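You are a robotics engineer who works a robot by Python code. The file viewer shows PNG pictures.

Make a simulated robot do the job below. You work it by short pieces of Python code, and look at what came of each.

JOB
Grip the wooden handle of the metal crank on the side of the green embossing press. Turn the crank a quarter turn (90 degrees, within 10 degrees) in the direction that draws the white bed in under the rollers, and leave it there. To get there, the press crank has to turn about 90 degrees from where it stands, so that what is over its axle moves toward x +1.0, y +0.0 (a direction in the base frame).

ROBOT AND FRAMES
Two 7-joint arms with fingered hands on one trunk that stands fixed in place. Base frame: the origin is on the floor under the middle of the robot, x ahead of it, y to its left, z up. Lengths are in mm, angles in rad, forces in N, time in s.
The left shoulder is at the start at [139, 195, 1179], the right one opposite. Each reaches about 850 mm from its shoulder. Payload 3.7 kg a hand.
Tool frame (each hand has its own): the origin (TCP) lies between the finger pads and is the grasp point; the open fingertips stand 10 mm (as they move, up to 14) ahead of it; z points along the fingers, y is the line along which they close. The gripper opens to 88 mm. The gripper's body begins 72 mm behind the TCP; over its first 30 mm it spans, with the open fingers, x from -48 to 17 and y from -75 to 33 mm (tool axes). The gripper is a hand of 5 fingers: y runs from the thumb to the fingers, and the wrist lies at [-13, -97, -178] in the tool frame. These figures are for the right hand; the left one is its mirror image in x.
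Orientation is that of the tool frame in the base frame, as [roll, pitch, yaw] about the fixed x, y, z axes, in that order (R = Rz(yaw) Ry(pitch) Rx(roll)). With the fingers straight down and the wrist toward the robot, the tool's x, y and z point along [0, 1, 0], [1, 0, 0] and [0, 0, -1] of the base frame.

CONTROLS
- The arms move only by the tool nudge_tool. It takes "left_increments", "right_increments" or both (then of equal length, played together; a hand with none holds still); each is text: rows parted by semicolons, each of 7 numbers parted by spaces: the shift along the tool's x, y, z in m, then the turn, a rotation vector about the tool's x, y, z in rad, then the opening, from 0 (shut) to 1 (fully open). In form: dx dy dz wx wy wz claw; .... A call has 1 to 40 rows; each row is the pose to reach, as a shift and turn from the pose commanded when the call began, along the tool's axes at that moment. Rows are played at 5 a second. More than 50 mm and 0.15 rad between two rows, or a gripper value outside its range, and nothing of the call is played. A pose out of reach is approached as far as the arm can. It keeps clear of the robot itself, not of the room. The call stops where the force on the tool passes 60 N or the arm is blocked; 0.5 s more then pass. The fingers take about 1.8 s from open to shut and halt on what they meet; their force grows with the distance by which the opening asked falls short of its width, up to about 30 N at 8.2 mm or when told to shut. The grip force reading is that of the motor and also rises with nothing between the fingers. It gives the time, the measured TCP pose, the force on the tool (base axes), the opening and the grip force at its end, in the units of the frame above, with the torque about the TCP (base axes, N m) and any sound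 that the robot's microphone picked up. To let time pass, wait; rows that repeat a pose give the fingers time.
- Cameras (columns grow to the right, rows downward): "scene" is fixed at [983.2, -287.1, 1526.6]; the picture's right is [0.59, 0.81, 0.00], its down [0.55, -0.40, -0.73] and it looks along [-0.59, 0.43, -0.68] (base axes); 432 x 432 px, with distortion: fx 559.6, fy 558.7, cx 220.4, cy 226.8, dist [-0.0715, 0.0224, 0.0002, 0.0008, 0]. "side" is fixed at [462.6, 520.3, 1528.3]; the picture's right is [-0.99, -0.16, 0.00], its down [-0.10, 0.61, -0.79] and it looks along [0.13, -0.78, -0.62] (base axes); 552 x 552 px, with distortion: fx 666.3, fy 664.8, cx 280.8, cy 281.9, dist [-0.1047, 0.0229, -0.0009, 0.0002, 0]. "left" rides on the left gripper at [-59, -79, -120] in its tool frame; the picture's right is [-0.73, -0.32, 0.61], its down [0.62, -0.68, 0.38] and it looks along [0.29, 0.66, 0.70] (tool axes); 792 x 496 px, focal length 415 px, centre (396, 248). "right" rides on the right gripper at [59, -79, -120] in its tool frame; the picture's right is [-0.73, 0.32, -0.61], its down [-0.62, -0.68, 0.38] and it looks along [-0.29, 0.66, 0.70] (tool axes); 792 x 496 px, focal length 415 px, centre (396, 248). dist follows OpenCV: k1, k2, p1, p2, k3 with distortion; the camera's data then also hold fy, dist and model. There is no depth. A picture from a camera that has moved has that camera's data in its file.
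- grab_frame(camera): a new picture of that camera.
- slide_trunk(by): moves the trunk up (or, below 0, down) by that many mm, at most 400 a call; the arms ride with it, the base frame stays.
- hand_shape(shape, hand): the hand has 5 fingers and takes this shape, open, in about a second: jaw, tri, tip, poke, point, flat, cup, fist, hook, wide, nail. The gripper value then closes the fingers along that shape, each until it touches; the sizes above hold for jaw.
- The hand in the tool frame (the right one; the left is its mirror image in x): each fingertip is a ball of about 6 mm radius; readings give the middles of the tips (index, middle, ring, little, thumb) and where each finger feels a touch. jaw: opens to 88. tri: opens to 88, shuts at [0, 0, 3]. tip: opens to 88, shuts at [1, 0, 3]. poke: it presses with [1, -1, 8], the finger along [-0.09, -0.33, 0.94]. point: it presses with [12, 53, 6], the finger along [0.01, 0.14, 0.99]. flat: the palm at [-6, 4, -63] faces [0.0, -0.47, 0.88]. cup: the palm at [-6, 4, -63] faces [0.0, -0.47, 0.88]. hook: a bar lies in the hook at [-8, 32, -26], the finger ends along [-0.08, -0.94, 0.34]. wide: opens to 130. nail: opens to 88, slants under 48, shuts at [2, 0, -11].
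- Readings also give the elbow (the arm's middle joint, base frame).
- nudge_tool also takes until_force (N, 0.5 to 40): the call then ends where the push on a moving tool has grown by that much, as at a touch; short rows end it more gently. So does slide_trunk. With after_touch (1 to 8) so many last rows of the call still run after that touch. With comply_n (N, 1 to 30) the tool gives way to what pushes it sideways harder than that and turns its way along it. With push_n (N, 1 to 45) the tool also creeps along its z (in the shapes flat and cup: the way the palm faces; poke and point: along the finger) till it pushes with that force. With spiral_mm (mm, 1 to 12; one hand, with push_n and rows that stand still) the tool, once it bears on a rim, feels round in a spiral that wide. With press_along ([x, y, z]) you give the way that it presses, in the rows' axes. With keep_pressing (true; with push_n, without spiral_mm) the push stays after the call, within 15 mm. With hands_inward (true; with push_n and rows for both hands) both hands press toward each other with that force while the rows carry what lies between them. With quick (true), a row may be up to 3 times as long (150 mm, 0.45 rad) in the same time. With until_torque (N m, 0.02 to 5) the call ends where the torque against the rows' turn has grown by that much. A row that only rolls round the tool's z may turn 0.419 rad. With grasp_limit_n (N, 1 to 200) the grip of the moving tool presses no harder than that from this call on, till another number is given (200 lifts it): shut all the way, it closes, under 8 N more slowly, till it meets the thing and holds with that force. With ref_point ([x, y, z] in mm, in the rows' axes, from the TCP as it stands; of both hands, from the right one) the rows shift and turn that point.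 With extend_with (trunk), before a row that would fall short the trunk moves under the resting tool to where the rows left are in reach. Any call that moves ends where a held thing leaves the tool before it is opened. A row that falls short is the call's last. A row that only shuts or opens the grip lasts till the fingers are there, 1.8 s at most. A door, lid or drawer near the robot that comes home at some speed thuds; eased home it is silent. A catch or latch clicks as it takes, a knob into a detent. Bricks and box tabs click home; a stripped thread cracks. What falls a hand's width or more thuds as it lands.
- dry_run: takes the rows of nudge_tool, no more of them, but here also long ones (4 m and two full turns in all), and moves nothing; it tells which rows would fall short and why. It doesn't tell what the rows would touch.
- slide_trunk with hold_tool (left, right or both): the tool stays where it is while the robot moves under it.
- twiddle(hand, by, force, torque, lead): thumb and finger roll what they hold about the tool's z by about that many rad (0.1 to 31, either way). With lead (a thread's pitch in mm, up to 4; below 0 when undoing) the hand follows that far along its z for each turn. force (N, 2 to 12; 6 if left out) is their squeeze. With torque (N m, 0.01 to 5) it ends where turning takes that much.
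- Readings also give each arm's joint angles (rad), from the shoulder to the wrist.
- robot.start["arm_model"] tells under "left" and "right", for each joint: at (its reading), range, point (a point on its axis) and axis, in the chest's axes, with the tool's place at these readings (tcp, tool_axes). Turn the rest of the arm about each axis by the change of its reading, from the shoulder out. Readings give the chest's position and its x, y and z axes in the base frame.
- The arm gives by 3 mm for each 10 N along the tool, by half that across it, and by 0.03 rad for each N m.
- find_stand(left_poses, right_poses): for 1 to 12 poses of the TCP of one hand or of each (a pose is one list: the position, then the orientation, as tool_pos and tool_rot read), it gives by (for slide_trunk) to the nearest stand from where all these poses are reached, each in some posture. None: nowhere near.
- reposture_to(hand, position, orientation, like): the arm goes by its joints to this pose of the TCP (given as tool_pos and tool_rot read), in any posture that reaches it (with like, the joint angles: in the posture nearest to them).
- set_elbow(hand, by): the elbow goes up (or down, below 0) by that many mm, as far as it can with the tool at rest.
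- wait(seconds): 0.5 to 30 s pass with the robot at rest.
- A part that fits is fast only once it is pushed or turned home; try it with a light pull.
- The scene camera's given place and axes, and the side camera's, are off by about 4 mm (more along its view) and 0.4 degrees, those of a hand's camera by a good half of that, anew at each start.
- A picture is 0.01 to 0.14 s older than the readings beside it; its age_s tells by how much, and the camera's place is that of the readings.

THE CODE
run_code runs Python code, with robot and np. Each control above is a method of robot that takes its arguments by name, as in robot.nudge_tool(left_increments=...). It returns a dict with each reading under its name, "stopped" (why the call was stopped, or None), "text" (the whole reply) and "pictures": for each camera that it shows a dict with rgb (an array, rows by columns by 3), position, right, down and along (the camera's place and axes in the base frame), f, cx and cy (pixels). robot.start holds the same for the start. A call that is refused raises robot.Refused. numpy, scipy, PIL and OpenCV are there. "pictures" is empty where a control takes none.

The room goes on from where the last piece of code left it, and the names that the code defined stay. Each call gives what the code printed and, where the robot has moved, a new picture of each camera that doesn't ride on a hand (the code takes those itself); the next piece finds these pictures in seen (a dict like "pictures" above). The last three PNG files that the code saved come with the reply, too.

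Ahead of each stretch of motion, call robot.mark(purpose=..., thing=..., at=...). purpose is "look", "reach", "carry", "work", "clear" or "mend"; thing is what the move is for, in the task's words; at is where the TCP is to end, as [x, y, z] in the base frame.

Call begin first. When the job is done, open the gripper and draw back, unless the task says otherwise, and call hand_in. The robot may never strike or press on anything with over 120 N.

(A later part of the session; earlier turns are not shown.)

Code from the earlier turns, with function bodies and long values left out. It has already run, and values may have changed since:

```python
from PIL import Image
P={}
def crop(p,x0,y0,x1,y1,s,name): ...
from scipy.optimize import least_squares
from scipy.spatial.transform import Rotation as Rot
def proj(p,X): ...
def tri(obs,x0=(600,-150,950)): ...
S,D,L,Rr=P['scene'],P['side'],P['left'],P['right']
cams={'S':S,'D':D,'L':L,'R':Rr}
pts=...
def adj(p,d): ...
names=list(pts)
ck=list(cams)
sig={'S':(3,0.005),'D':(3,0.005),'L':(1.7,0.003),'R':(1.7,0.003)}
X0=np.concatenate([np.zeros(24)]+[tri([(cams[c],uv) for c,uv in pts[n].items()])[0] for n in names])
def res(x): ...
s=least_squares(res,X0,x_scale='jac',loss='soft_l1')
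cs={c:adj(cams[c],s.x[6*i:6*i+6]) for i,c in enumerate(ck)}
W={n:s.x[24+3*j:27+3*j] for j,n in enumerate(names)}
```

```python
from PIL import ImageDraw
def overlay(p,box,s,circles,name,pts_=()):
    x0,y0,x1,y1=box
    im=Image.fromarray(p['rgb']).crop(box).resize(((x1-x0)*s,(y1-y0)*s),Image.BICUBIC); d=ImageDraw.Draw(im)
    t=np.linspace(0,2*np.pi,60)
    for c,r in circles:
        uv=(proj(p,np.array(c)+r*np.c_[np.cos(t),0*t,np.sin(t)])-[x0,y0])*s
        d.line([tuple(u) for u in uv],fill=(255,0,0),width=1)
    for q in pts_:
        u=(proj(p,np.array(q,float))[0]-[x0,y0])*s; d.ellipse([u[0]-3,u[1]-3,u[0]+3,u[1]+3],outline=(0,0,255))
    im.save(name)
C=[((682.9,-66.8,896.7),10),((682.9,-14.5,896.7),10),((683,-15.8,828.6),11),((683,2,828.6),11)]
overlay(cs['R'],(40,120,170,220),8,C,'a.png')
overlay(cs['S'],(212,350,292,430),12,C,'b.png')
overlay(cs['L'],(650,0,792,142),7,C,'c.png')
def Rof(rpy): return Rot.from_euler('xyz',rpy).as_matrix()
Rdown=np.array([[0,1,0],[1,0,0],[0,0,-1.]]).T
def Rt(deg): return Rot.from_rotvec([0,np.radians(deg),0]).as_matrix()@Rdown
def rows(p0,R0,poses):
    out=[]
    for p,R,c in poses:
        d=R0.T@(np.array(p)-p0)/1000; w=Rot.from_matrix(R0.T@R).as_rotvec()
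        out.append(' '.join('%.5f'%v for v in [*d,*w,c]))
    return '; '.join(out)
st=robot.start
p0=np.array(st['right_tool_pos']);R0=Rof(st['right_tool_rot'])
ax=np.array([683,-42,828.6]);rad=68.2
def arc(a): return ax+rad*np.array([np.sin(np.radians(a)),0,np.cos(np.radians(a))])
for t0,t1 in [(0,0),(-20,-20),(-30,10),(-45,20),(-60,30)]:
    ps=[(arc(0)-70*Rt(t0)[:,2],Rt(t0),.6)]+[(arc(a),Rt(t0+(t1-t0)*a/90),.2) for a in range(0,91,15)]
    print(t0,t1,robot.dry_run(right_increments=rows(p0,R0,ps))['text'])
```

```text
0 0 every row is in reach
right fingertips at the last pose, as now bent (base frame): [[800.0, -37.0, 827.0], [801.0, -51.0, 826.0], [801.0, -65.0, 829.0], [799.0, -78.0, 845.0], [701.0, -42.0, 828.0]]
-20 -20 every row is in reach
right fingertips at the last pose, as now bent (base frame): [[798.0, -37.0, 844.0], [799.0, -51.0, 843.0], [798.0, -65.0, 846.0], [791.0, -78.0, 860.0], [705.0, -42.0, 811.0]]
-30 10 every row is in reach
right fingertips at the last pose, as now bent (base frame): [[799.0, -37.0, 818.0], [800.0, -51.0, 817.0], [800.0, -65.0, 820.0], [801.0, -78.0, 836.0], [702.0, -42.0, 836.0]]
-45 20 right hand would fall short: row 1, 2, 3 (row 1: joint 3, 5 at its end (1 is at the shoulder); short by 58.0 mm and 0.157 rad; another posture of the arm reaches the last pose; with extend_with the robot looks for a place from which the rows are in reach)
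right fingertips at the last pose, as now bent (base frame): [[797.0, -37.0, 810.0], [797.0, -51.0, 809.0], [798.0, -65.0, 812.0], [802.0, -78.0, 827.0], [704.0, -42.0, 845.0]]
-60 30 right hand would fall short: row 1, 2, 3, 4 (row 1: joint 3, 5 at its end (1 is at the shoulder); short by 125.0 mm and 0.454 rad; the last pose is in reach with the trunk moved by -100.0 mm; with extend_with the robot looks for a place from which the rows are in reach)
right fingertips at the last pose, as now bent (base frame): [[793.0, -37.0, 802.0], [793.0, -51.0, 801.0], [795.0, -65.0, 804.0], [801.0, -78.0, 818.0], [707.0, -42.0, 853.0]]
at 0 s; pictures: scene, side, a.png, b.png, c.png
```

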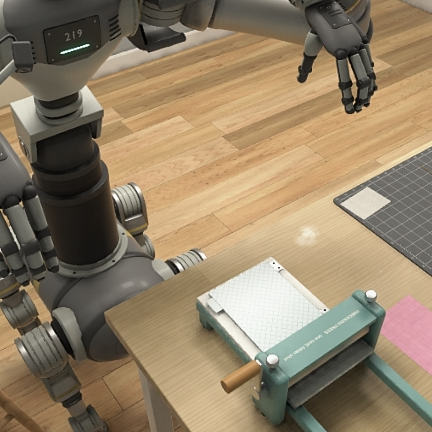

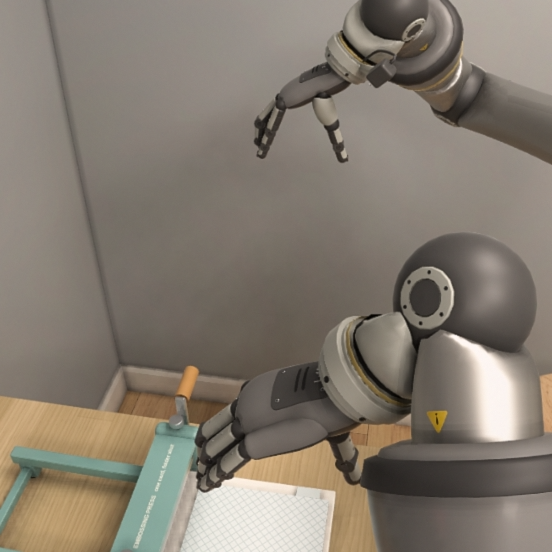

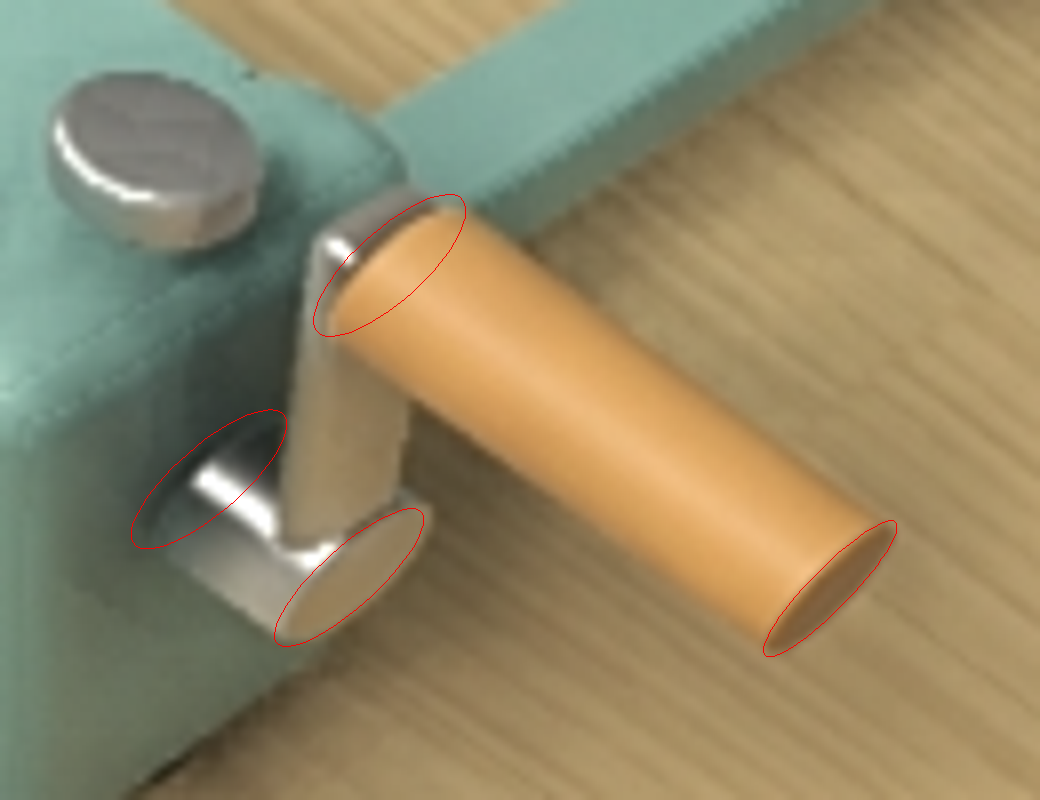

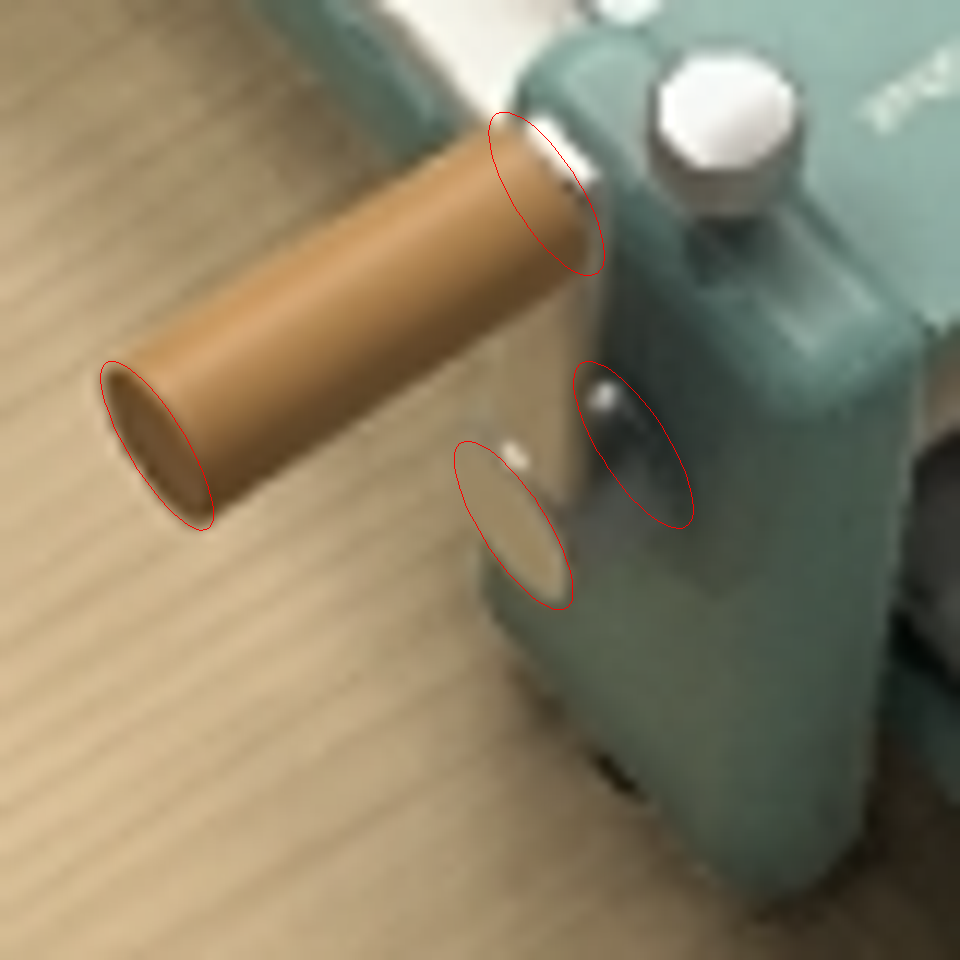

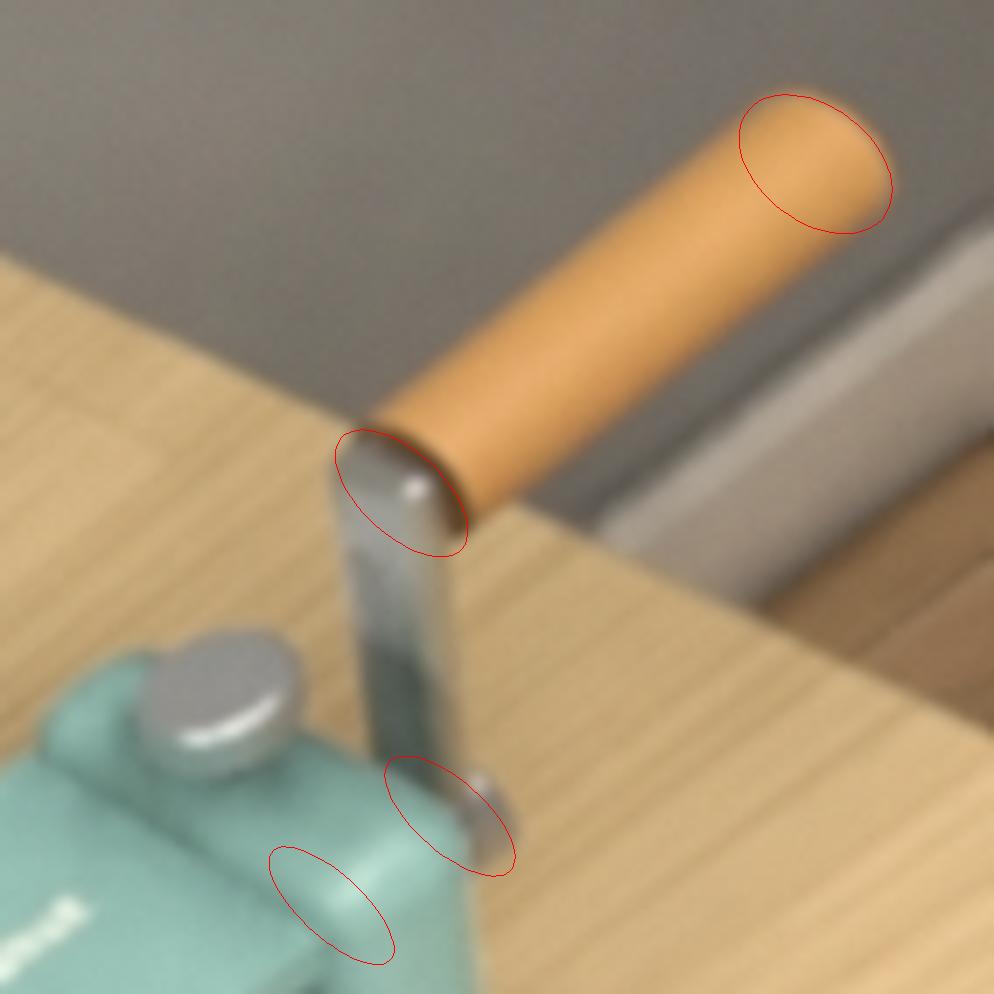

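```python
H=np.array([683,-39,896.7]); T0=-15
Rg=Rt(T0)
pre=H-55*Rg[:,2]
from scipy.spatial.transform import Slerp
def bez(a,b,c,t): return (1-t)**2*a+2*t*(1-t)*b+t*t*c
sl=Slerp([0,1],Rot.from_matrix([R0,Rg]))
N=14; ps=[]
for i in range(1,N+1):
    u=i/N; t=u*u*(3-2*u)
    ps.append((bez(p0,pre-90*Rg[:,2],pre,t),sl(t).as_matrix(),1-0.42*t))
txt=rows(p0,R0,ps)
d=robot.dry_run(right_increments=txt); print(d['text'])
if 'every row is in reach' in d['text']:
    robot.mark(purpose='reach',thing='wooden handle of the crank',at=pre.round().tolist())
    r=robot.nudge_tool(right_increments=txt); print(r['text']); print(pre)
    R2=robot.grab_frame(camera='right')['pictures']['right']
    C=[((682.9,-66.8,896.7),10),((682.9,-16,896.7),10),((683,-15.8,829.5),11)]
    overlay(R2,(0,0,792,496),2,C,'a.png')
```

```text
every row is in reach
right fingertips at the last pose, as now bent (base frame): [[717.0, -34.0, 961.0], [718.0, -48.0, 960.0], [717.0, -62.0, 963.0], [711.0, -75.0, 978.0], [621.0, -39.0, 936.0]]
clock: 3.3
left_tool_pos: [507.2, 232.9, 1132.8]
left_tool_rot: [3.141, 0.002, 1.569]
left_force: [-0.3, -0.2, -0.1]
left_wrist_torque: [0.01, 0.0, -0.02]
left_grip_width: 87.7
left_gripper_force: 0.1
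left_shape: jaw
left_fingertips: [[-4.9, 48.6, 2.5], [9.1, 49.8, 3.8], [22.8, 50.1, -0.2], [36.8, 48.1, -15.9], [0.0, -49.7, 0.8]]
left_joint angles: [1.347, 0.939, -0.405, 2.339, 1.176, -2.007, 0.932]
left_elbow: [331.1, 456.3, 1096.8]
right_tool_pos: [669.9, -40.7, 949.9]
right_tool_rot: [2.881, -0.004, 1.568]
right_force: [-0.3, -0.2, -0.2]
right_wrist_torque: [0.02, -0.01, 0.02]
right_grip_width: 49.6
right_gripper_force: 0.1
right_shape: jaw
right_fingertips: [[4.9, 31.1, 3.3], [-9.2, 31.3, 2.8], [-23.5, 31.6, 0.3], [-36.4, 33.5, -10.6], [0.4, -32.5, 2.4]]
right_joint angles: [1.429, 0.522, -1.286, 1.888, -2.786, 1.449, -1.878]
right_elbow: [416.9, -335.5, 1055.9]
right joints allow a turn about the tool's z of: [5.236, -1.047]
trunk travel left (down, up): [-200.0, 215.0]
chest position: [118.8, 1.6, 1186.4]
chest axes: [[0.9545, 0.0, -0.2983], [0.0, 1.0, 0.0], [0.2983, 0.0, 0.9545]]
[668.765 -39.    949.826]
at 3 s; pictures: scene, side, a.png
```

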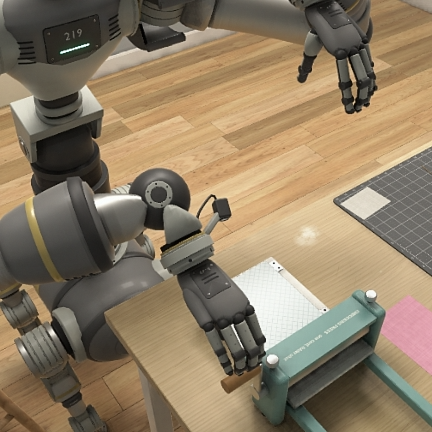

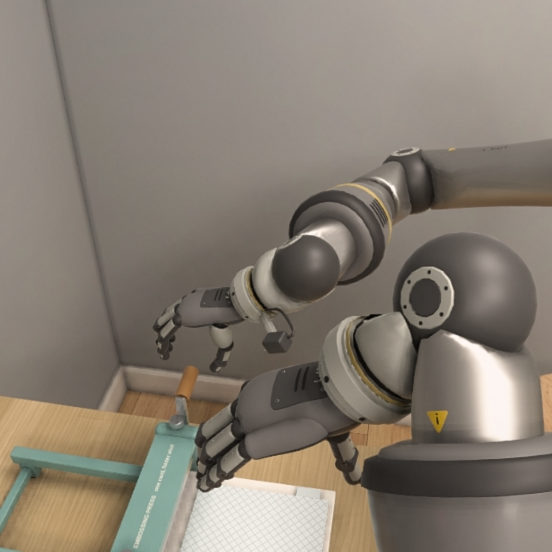

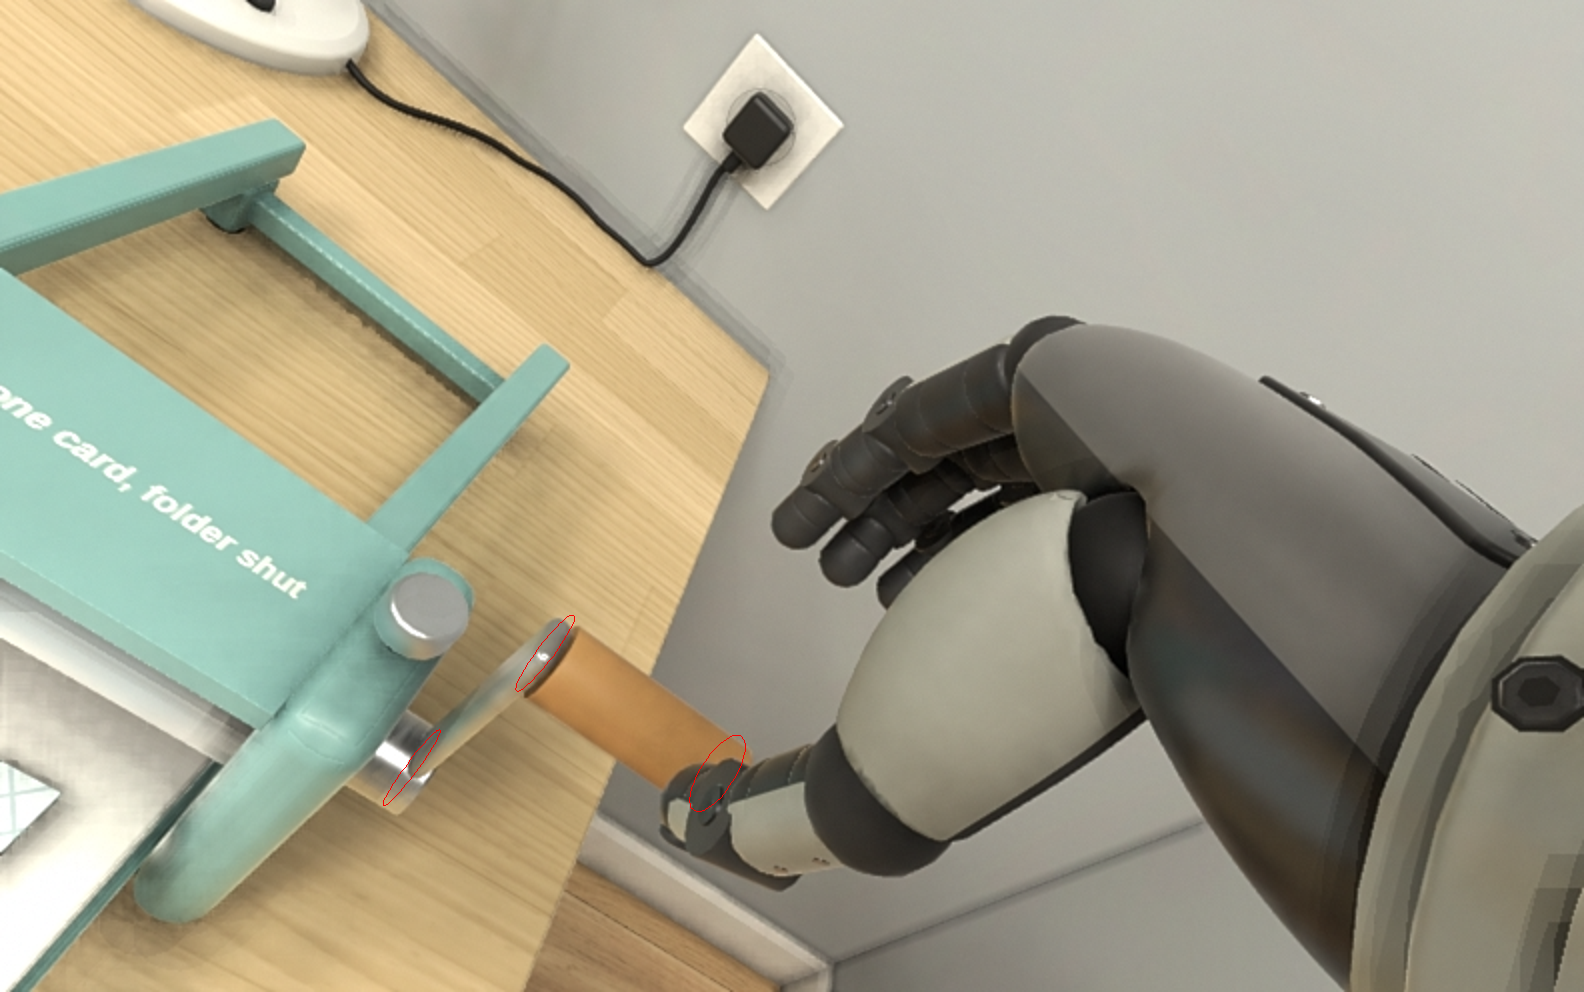

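```python
cams['Q']=R2
for n,uv in {'knob1':(429.5,607.5),'railo':(569,366),'raili':(545,344),'tp1':(258,727),'tp2':(409,552),'t':(299,590)}.items(): pts[n]['Q']=(uv[0]/2,uv[1]/2)
pts['tc']={'R':(1301/4,372/4),'Q':(769/2,373/2)}
pts['hin']={'Q':(552/2,662/2),'L':(650+410/7,482/7),'R':(40+395/8,120+272/8)}
names=list(pts)
def camset(x):
    out={c:adj(cams[c],x[6*i:6*i+6]) for i,c in enumerate(ck)}
    A=lambda p: np.c_[p['right'],p['down'],p['along']]
    M=A(cams['Q'])@A(cams['R']).T; d=x[18:24]
    out['Q']=adj(cams['Q'],np.r_[M@d[:3],M@d[3:]]+x[24:30]); return out
def res2(x):
    cs=camset(x); r=[]
    for i,c in enumerate(ck): r+=list(x[6*i:6*i+3]/sig[c][0])+list(x[6*i+3:6*i+6]/sig[c][1])
    r+=list(x[24:27]/0.4)+list(x[27:30]/0.001)
    for j,n in enumerate(names):
        for c,uv in pts[n].items(): r+=list((proj(cs[c],x[30+3*j:33+3*j])[0]-uv)/0.6)
    return np.array(r)
X0=np.concatenate([np.zeros(30)]+[tri([(cams[c],uv) for c,uv in pts[n].items()])[0] for n in names])
s=least_squares(res2,X0,x_scale='jac',loss='soft_l1')
cs=camset(s.x); XS=s.x.copy()
print(s.x[:30].reshape(5,6))
W={n:s.x[30+3*j:33+3*j] for j,n in enumerate(names)}
for n in names: print(n,W[n].round(1),[np.round(proj(cs[c],W[n])[0]-uv,1).tolist() for c,uv in pts[n].items()])
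C=[(W['hend'],9.5),(W['hin'],9.5),(W['hub'],11)]
overlay(cs['Q'],(150,260,410,440),5,C,'a.png')
```

```text
[[-0.529 -0.241 -2.064 -0.007 -0.001  0.007]
 [ 2.287  1.115  1.136 -0.    -0.     0.002]
 [-0.126 -2.306 -0.227 -0.     0.005 -0.   ]
 [-0.255  1.474 -1.375 -0.     0.001  0.004]
 [ 0.516  0.026  0.05  -0.    -0.001 -0.   ]]
hend [681.8 -66.8 896.2] [[0.1, -0.1], [0.1, 0.1]]
hub [683.3 -16.  828.1] [[0.2, -0.2], [0.1, 0.1]]
knob1 [681.2  11.1 888.4] [[-0.1, 0.2], [-0.2, 0.3], [-0.1, -1.1], [-0.8, -0.5], [-0.3, 0.1]]
knob2 [681.1 200.5 888.8] [[0.3, -0.1], [0.2, -0.0]]
sA [493.4 176.  809.4] [[0.1, -0.0], [0.0, -0.0]]
sB [507.4 176.  809.8] [[0.1, -0.0], [0.0, -0.0]]
sC [622.1 176.  810.1] [[0.1, -0.0], [0.1, -0.0]]
bedL [475.  185.7 803.9] [[-0.2, 0.0], [-0.1, 0.0]]
bedR [477.3  25.1 806.1] [[0.1, 0.1], [0.1, -0.1]]
pink [655.8 361.7 748.3] [[-0.5, 0.2], [-0.4, 0.0]]
t [681.9  34.1 867.3] [[0.1, 0.3], [-0.3, 0.1], [-0.0, 0.2], [0.1, -0.7], [-0.0, -0.1]]
E [681.5 176.5 868.5] [[-0.2, -0.3], [-0.4, 0.3], [0.3, -0.2]]
railo [918.6  23.1 795.9] [[0.3, -0.1], [0.1, 0.2], [0.4, 1.1], [0.3, -0.3]]
raili [918.2  38.6 796.6] [[0.1, 0.0], [0.1, 0.0], [-0.1, 0.1], [0.0, -0.1]]
tp1 [654.3  21.7 863.6] [[-2.4, 1.4], [0.5, 3.1], [-0.2, 0.2], [0.5, -1.0]]
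tp2 [706.8  21.4 867.4] [[0.2, -1.1], [-0.1, -0.2], [0.1, -0.1], [-2.3, -0.1], [-0.1, 1.6]]
tc [1162.7  -96.8  746.5] [[0.0, -0.3], [-0.0, 0.2]]
hin [680.7 -16.  897.6] [[-0.1, -0.1], [0.3, 0.0], [0.1, -0.1]]
at 3 s; pictures: a.png
```

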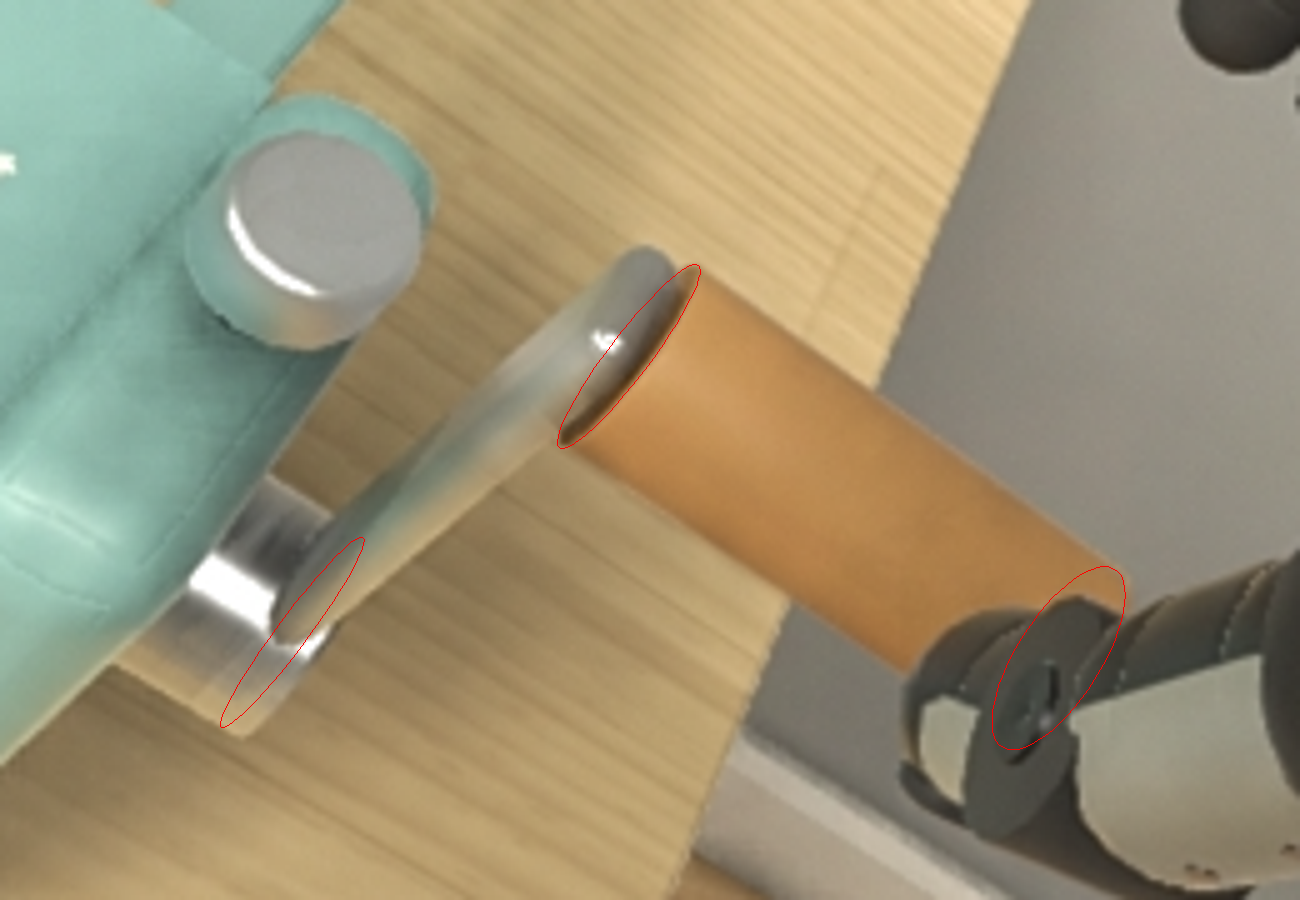

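```python
hb,f=tri([(cs['S'],(255.0,394.4)),(cs['R'],(85,191.1)),(cs['Q'],(212,389.6))]);print(hb,f)
hb2,f=tri([(cs['R'],(85,191.1)),(cs['Q'],(212,389.6))]);print(hb2,f)
C=[(hb,11),(hb+[0,19,0],11)]
overlay(cs['Q'],(160,330,260,420),10,C,'a.png')
overlay(cs['R'],(50,160,110,210),16,C,'b.png')
overlay(cs['S'],(240,370,280,410),20,C,'c.png')
```

```text
[681.801 -17.616 830.037] [-1.044 -0.714  0.567  1.23  -0.449 -0.978]
[680.398 -17.599 832.426] [-0.434  0.895  0.17  -0.465]
at 3 s; pictures: a.png, b.png, c.png
```

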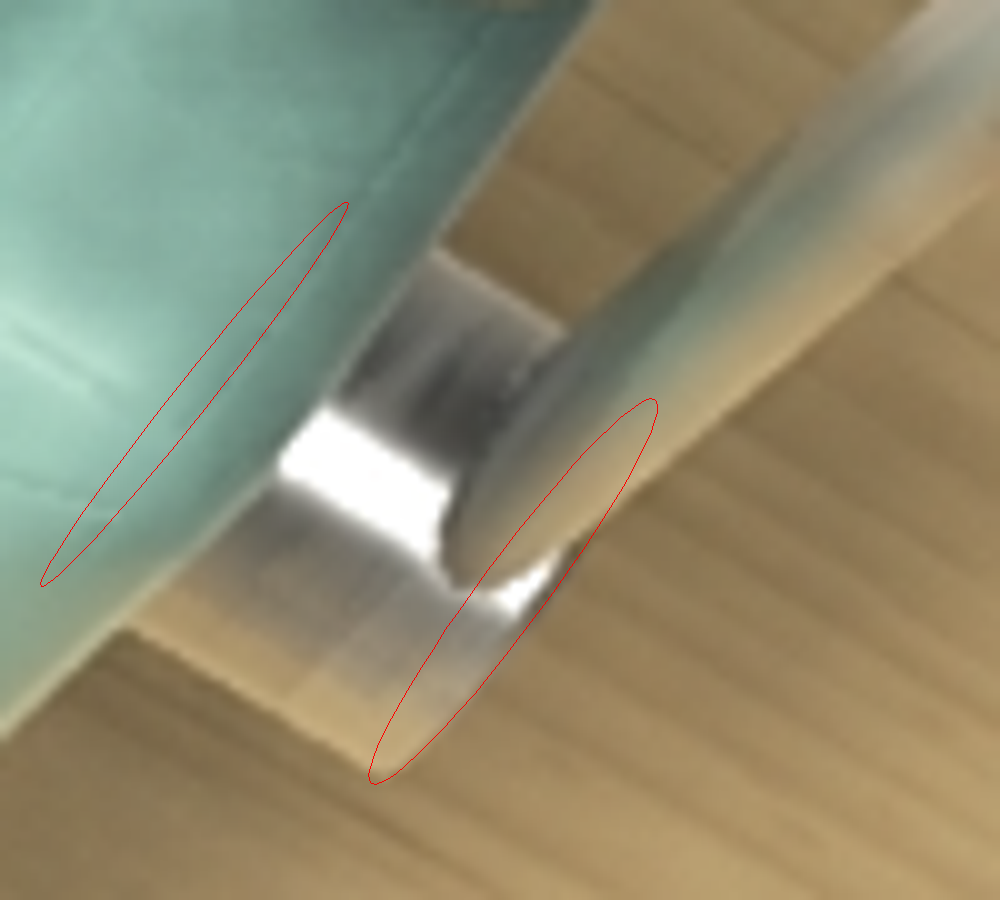

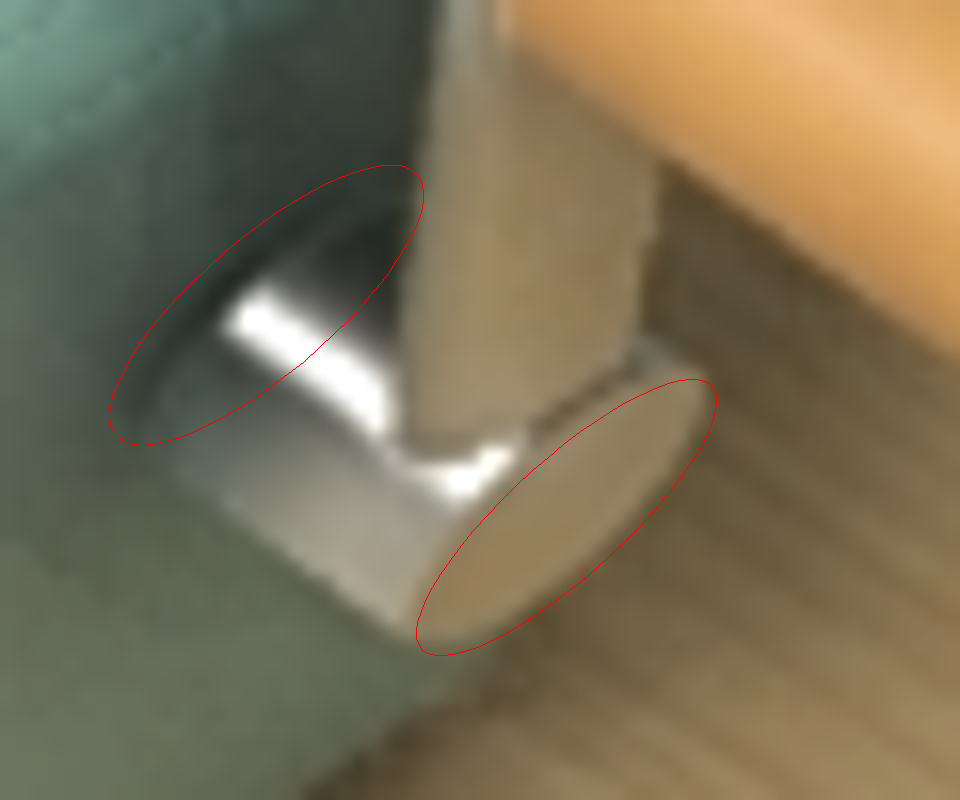

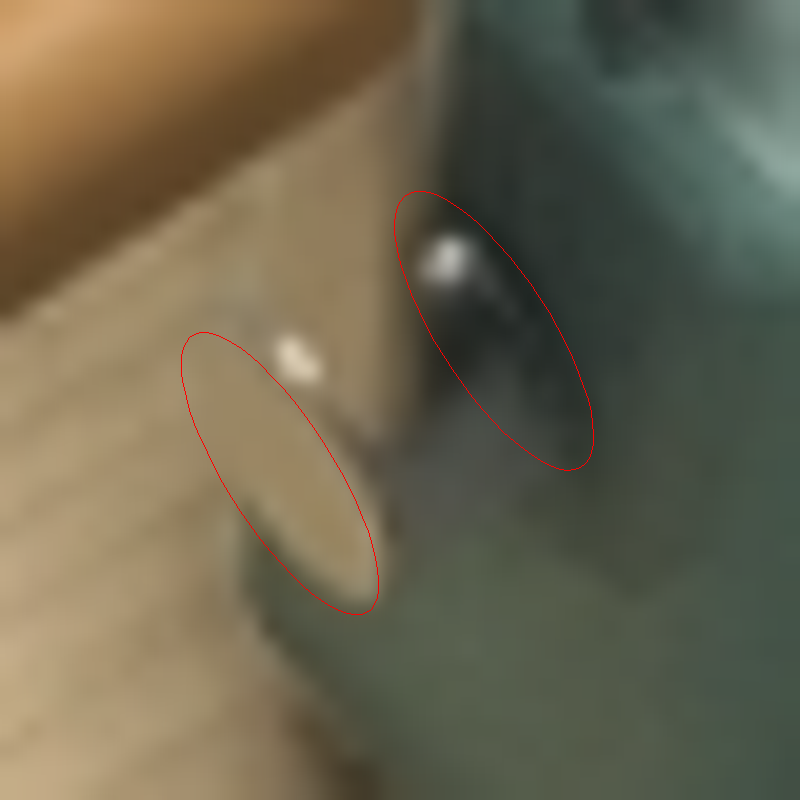

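```python
p1=np.array(r['right_tool_pos']);R1=Rof(r['right_tool_rot'])
G=np.array([681.4,-39.5,896.6])
ps=[]
for i in range(1,7):
    u=i/6;t=u*u*(3-2*u); ps.append((p1+(G-p1)*t,Rg,0.58-0.13*t))
ps.append((G,Rg,0.0))
robot.mark(purpose='reach',thing='wooden handle of the crank',at=G.round().tolist())
r=robot.nudge_tool(right_increments=rows(p1,R1,ps)); print(r['text'])
def handcam():
    q=robot.grab_frame(camera='right')['pictures']['right']
    A=lambda p: np.c_[p['right'],p['down'],p['along']]
    M=A(q)@A(cams['R']).T; d=XS[18:24]
    return adj(q,np.r_[M@d[:3],M@d[3:]])
Q=handcam()
AX=np.array([681.4,0,831]);RAD=65.8
def hc(a,y): return AX+[RAD*np.sin(np.radians(a)),y,RAD*np.cos(np.radians(a))]
def CC(a): return [(hc(a,-16),9.5),(hc(a,-67),9.5),(AX+[0,-17.6,0],11)]
overlay(Q,(150,150,600,496),3,CC(0),'a.png')
```

```text
clock: 6.8
left_tool_pos: [509.3, 233.2, 1132.0]
left_tool_rot: [3.141, 0.002, 1.569]
left_force: [0.3, -0.3, -0.8]
left_wrist_torque: [0.02, 0.0, 0.01]
left_grip_width: 87.7
left_gripper_force: 0.1
left_shape: jaw
left_fingertips: [[-4.9, 48.6, 2.5], [9.1, 49.8, 3.8], [22.8, 50.1, -0.2], [36.8, 48.1, -15.9], [0.0, -49.7, 0.8]]
left_joint angles: [1.351, 0.939, -0.405, 2.339, 1.178, -2.011, 0.934]
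left_elbow: [330.9, 453.2, 1100.3]
right_tool_pos: [681.2, -38.8, 895.2]
right_tool_rot: [2.883, 0.007, 1.579]
right_force: [4.7, 0.5, 1.0]
right_wrist_torque: [-0.13, -0.02, 0.16]
right_grip_width: 9.1
right_gripper_force: 29.9
right_shape: jaw
right_fingertips: [[3.8, 10.0, 3.5], [-9.1, 11.6, 2.6], [-22.8, 11.6, 0.1], [-37.5, 5.8, -11.0], [0.8, -12.2, 1.5]]
right_touch: [[4.5, 7.4, 1.6], [-9.7, 7.9, 0.7], [-23.1, 7.9, -1.0], [-33.5, 4.3, -8.4], [0.1, -8.5, -0.3]]
right_joint angles: [1.386, 0.508, -1.365, 1.785, -2.861, 1.326, -1.834]
right_elbow: [410.6, -331.4, 1041.4]
right joints allow a turn about the tool's z of: [5.585, -1.047]
trunk travel left (down, up): [-200.0, 215.0]
chest position: [120.2, -0.8, 1185.8]
chest axes: [[0.9538, 0.0, -0.3006], [0.0, 1.0, 0.0], [0.3006, 0.0, 0.9538]]
at 7 s; pictures: scene, side, a.png
```

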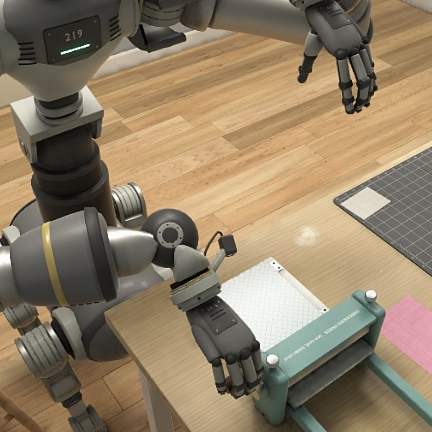

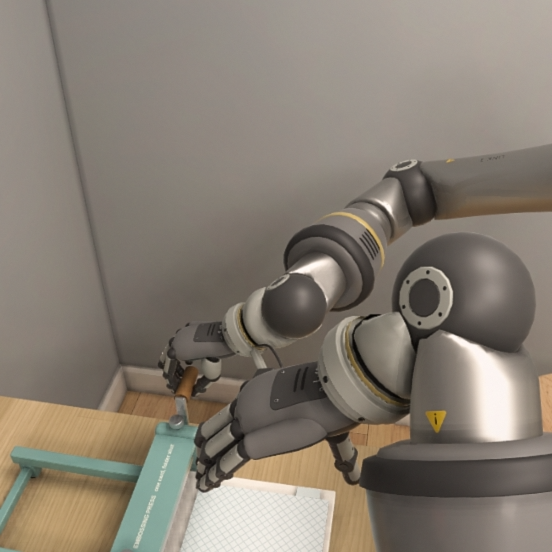

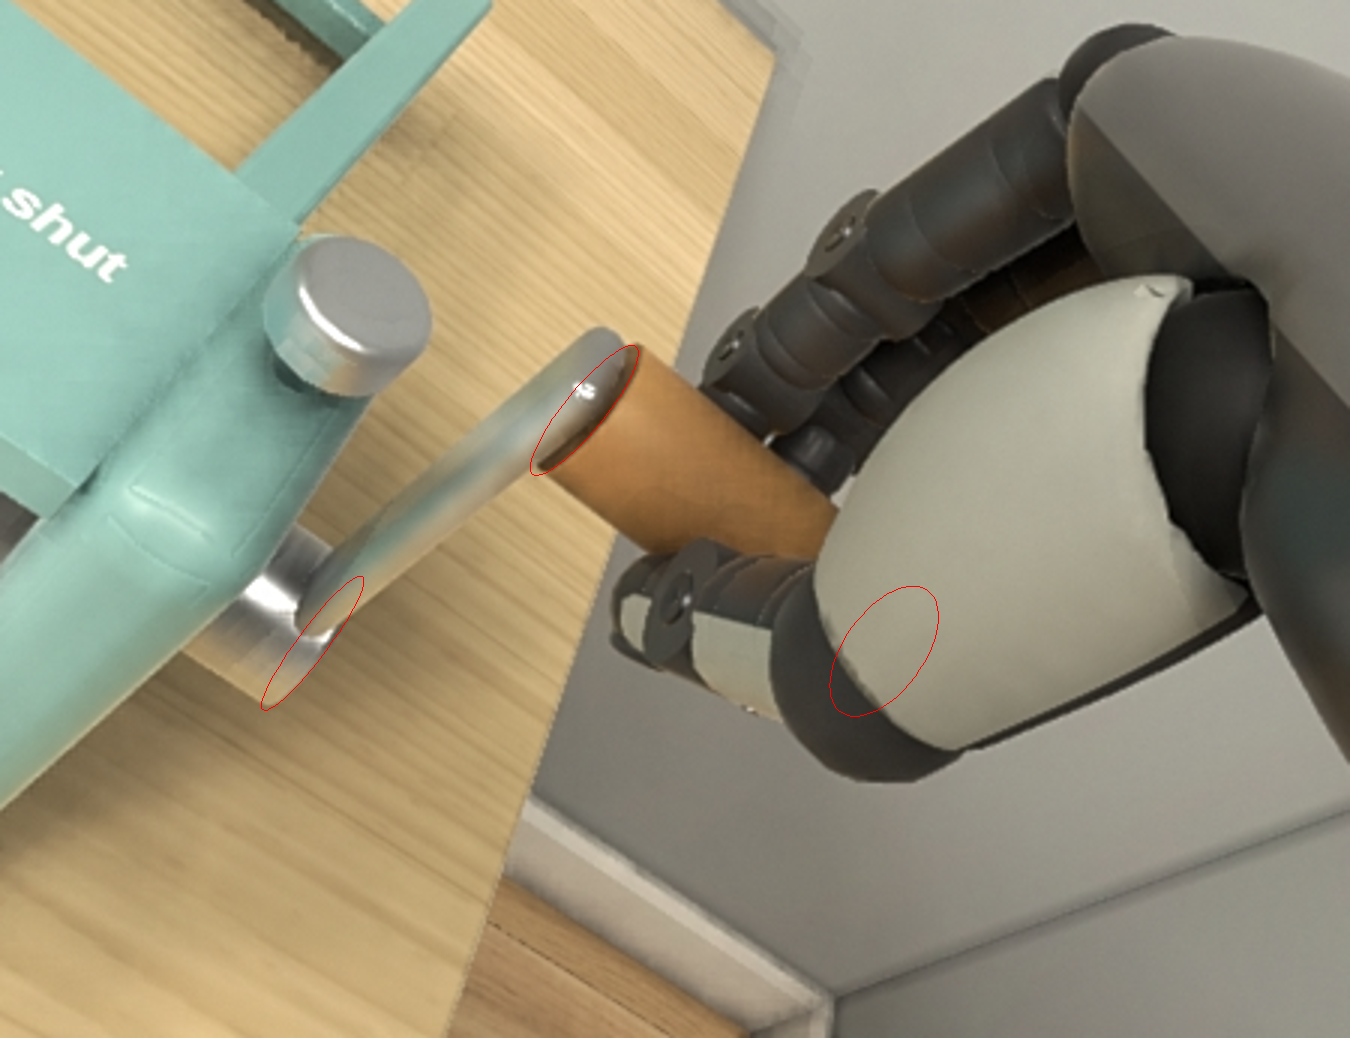

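```python
off=np.array([0,0,-1.5])   # handle's axis in the tool frame
def tilt(a): return T0+25*a/90
def pose(a):
    R=Rt(tilt(a)); return hc(a,-39.5)-R@off,R
pc,Rc=pose(0); print(pc)
full=[(*pose(a),0.0) for a in np.arange(5,91,5)]
print(robot.dry_run(right_increments=rows(pc,Rc,full))['text'])
ps=[(*pose(a),0.0) for a in [3,8,14,20,26,32]]
robot.mark(purpose='work',thing='crank of the embossing press',at=pose(90)[0].round().tolist())
r=robot.nudge_tool(right_increments=rows(pc,Rc,ps),until_force=25); print(r['text']); print(pose(32)[0])
Q=handcam(); overlay(Q,(100,150,550,496),3,CC(32),'a.png')
```

```text
[681.788 -39.5   895.351]
every row is in reach
right fingertips at the last pose, as now bent (base frame): [[755.0, -34.0, 826.0], [756.0, -47.0, 826.0], [757.0, -61.0, 829.0], [754.0, -75.0, 841.0], [733.0, -37.0, 831.0]]
clock: 8.8
left_tool_pos: [508.7, 232.6, 1132.4]
left_tool_rot: [3.141, 0.002, 1.569]
left_force: [-0.3, 0.6, 0.8]
left_wrist_torque: [0.0, -0.01, 0.02]
left_grip_width: 87.7
left_gripper_force: 0.0
left_shape: jaw
left_fingertips: [[-4.9, 48.6, 2.5], [9.1, 49.8, 3.8], [22.8, 50.1, -0.2], [36.8, 48.1, -15.9], [0.0, -49.7, 0.8]]
left_joint angles: [1.349, 0.939, -0.405, 2.339, 1.178, -2.009, 0.934]
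left_elbow: [330.9, 458.0, 1098.7]
right_tool_pos: [715.7, -38.7, 883.7]
right_tool_rot: [3.036, 0.007, 1.584]
right_force: [-4.0, -1.9, 0.5]
right_wrist_torque: [-0.1, 0.03, 0.11]
right_grip_width: 7.2
right_gripper_force: 29.5
right_shape: jaw
right_fingertips: [[5.3, 7.1, 3.0], [-9.9, 7.5, 2.0], [-23.1, 9.5, 0.0], [-36.0, 6.8, -9.5], [0.8, -12.2, 1.5]]
right_touch: [[6.1, 5.8, -0.9], [-9.9, 4.8, -0.2], [-23.0, 7.3, -1.9], [-35.3, 4.8, -10.1], [1.0, -9.8, -3.2]]
right_joint angles: [1.44, 0.433, -1.34, 1.559, -2.644, 1.258, -1.984]
right_elbow: [427.0, -308.3, 1053.4]
right joints allow a turn about the tool's z of: [1.92, -0.698]
trunk travel left (down, up): [-200.0, 215.0]
chest position: [120.4, 1.0, 1186.3]
chest axes: [[0.954, 0.0001, -0.2997], [0.0, 1.0, 0.0001], [0.2997, -0.0001, 0.954]]
[716.428 -39.5   885.31 ]
at 9 s; pictures: scene, side, a.png
```

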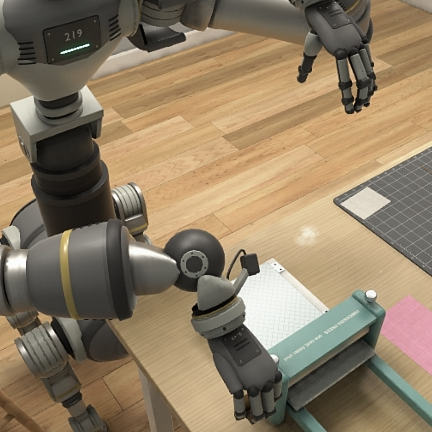

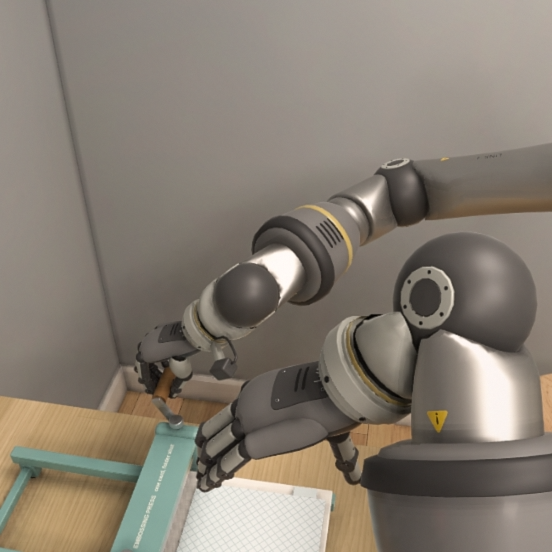

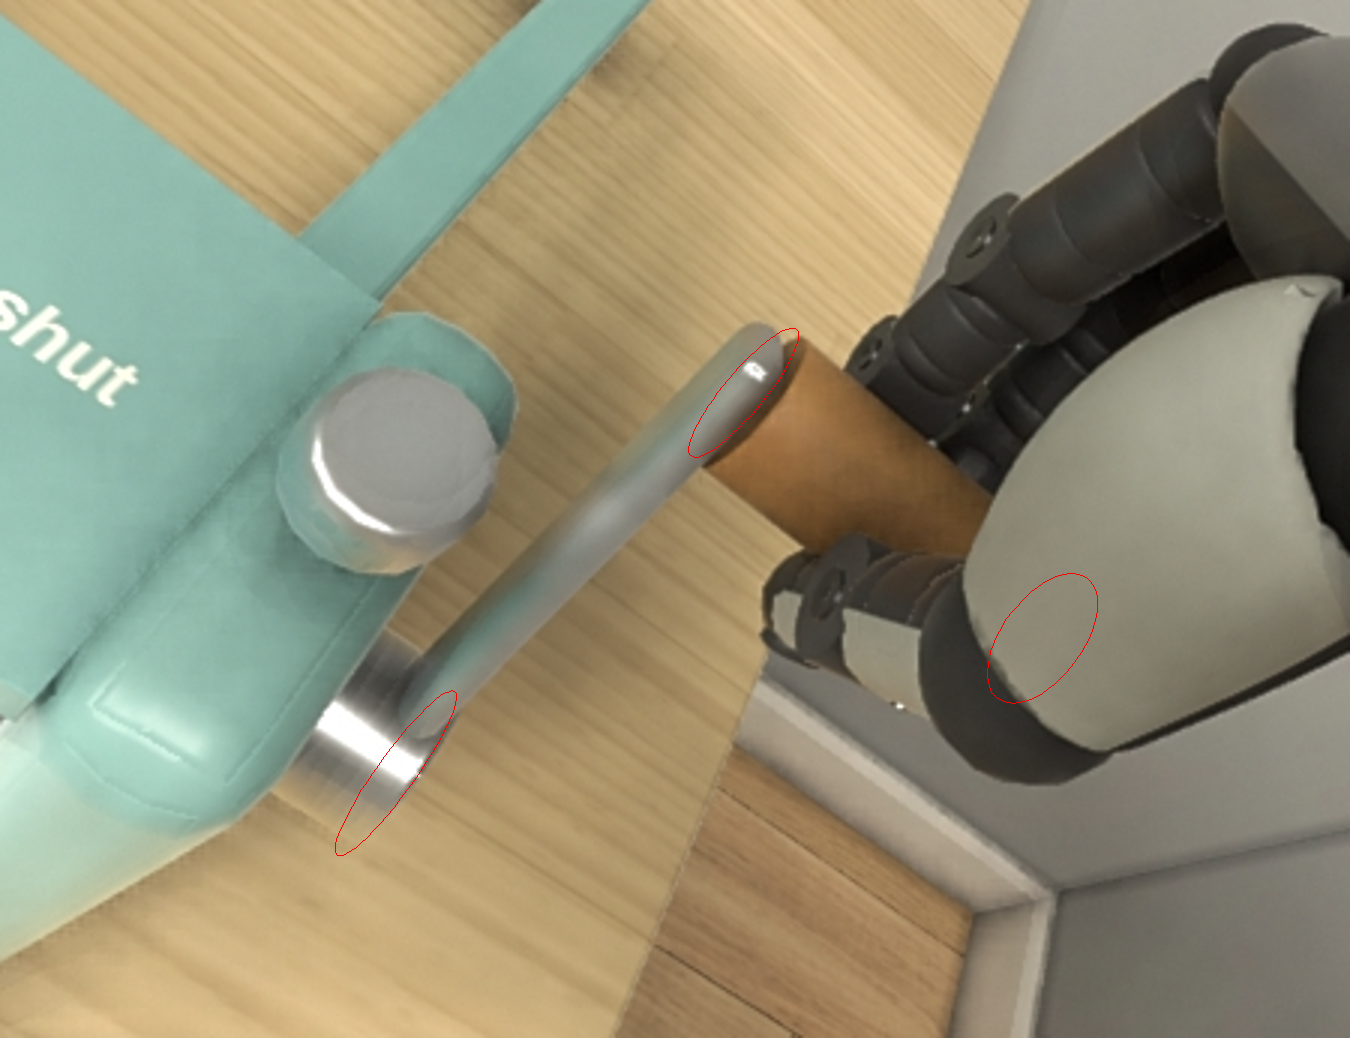

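```python
for a in [24,26,28,30,32]:
    pt=np.array(r['right_tool_pos']);Rm=Rof(r['right_tool_rot'])
    print(a,(proj(Q,hc(a,-16))[0]-[100,150])*3, Rm.T@(hc(a,-39)-pt))
overlay(Q,(300,230,440,350),8,CC(28)[:1]+CC(32)[:1],'a.png')
def fixcam(p,c):
    i=ck.index(c); return adj(p,XS[6*i:6*i+6])
Dn=fixcam(seen['side'],'D')
overlay(Dn,(120,340,220,440),10,CC(28)[:1]+CC(32)[:1],'b.png')
overlay(cs['D'],(120,340,220,440),10,CC(0)[:2],'c.png')
```

```text
24 [739.46  426.224] [-0.252 -6.717 -8.163]
26 [741.164 416.409] [-0.273 -4.75  -6.978]
28 [742.342 407.354] [-0.293 -2.825 -5.726]
30 [743.017 399.039] [-0.311 -0.945 -4.407]
32 [743.21  391.445] [-0.329  0.888 -3.023]
at 9 s; pictures: a.png, b.png, c.png
```

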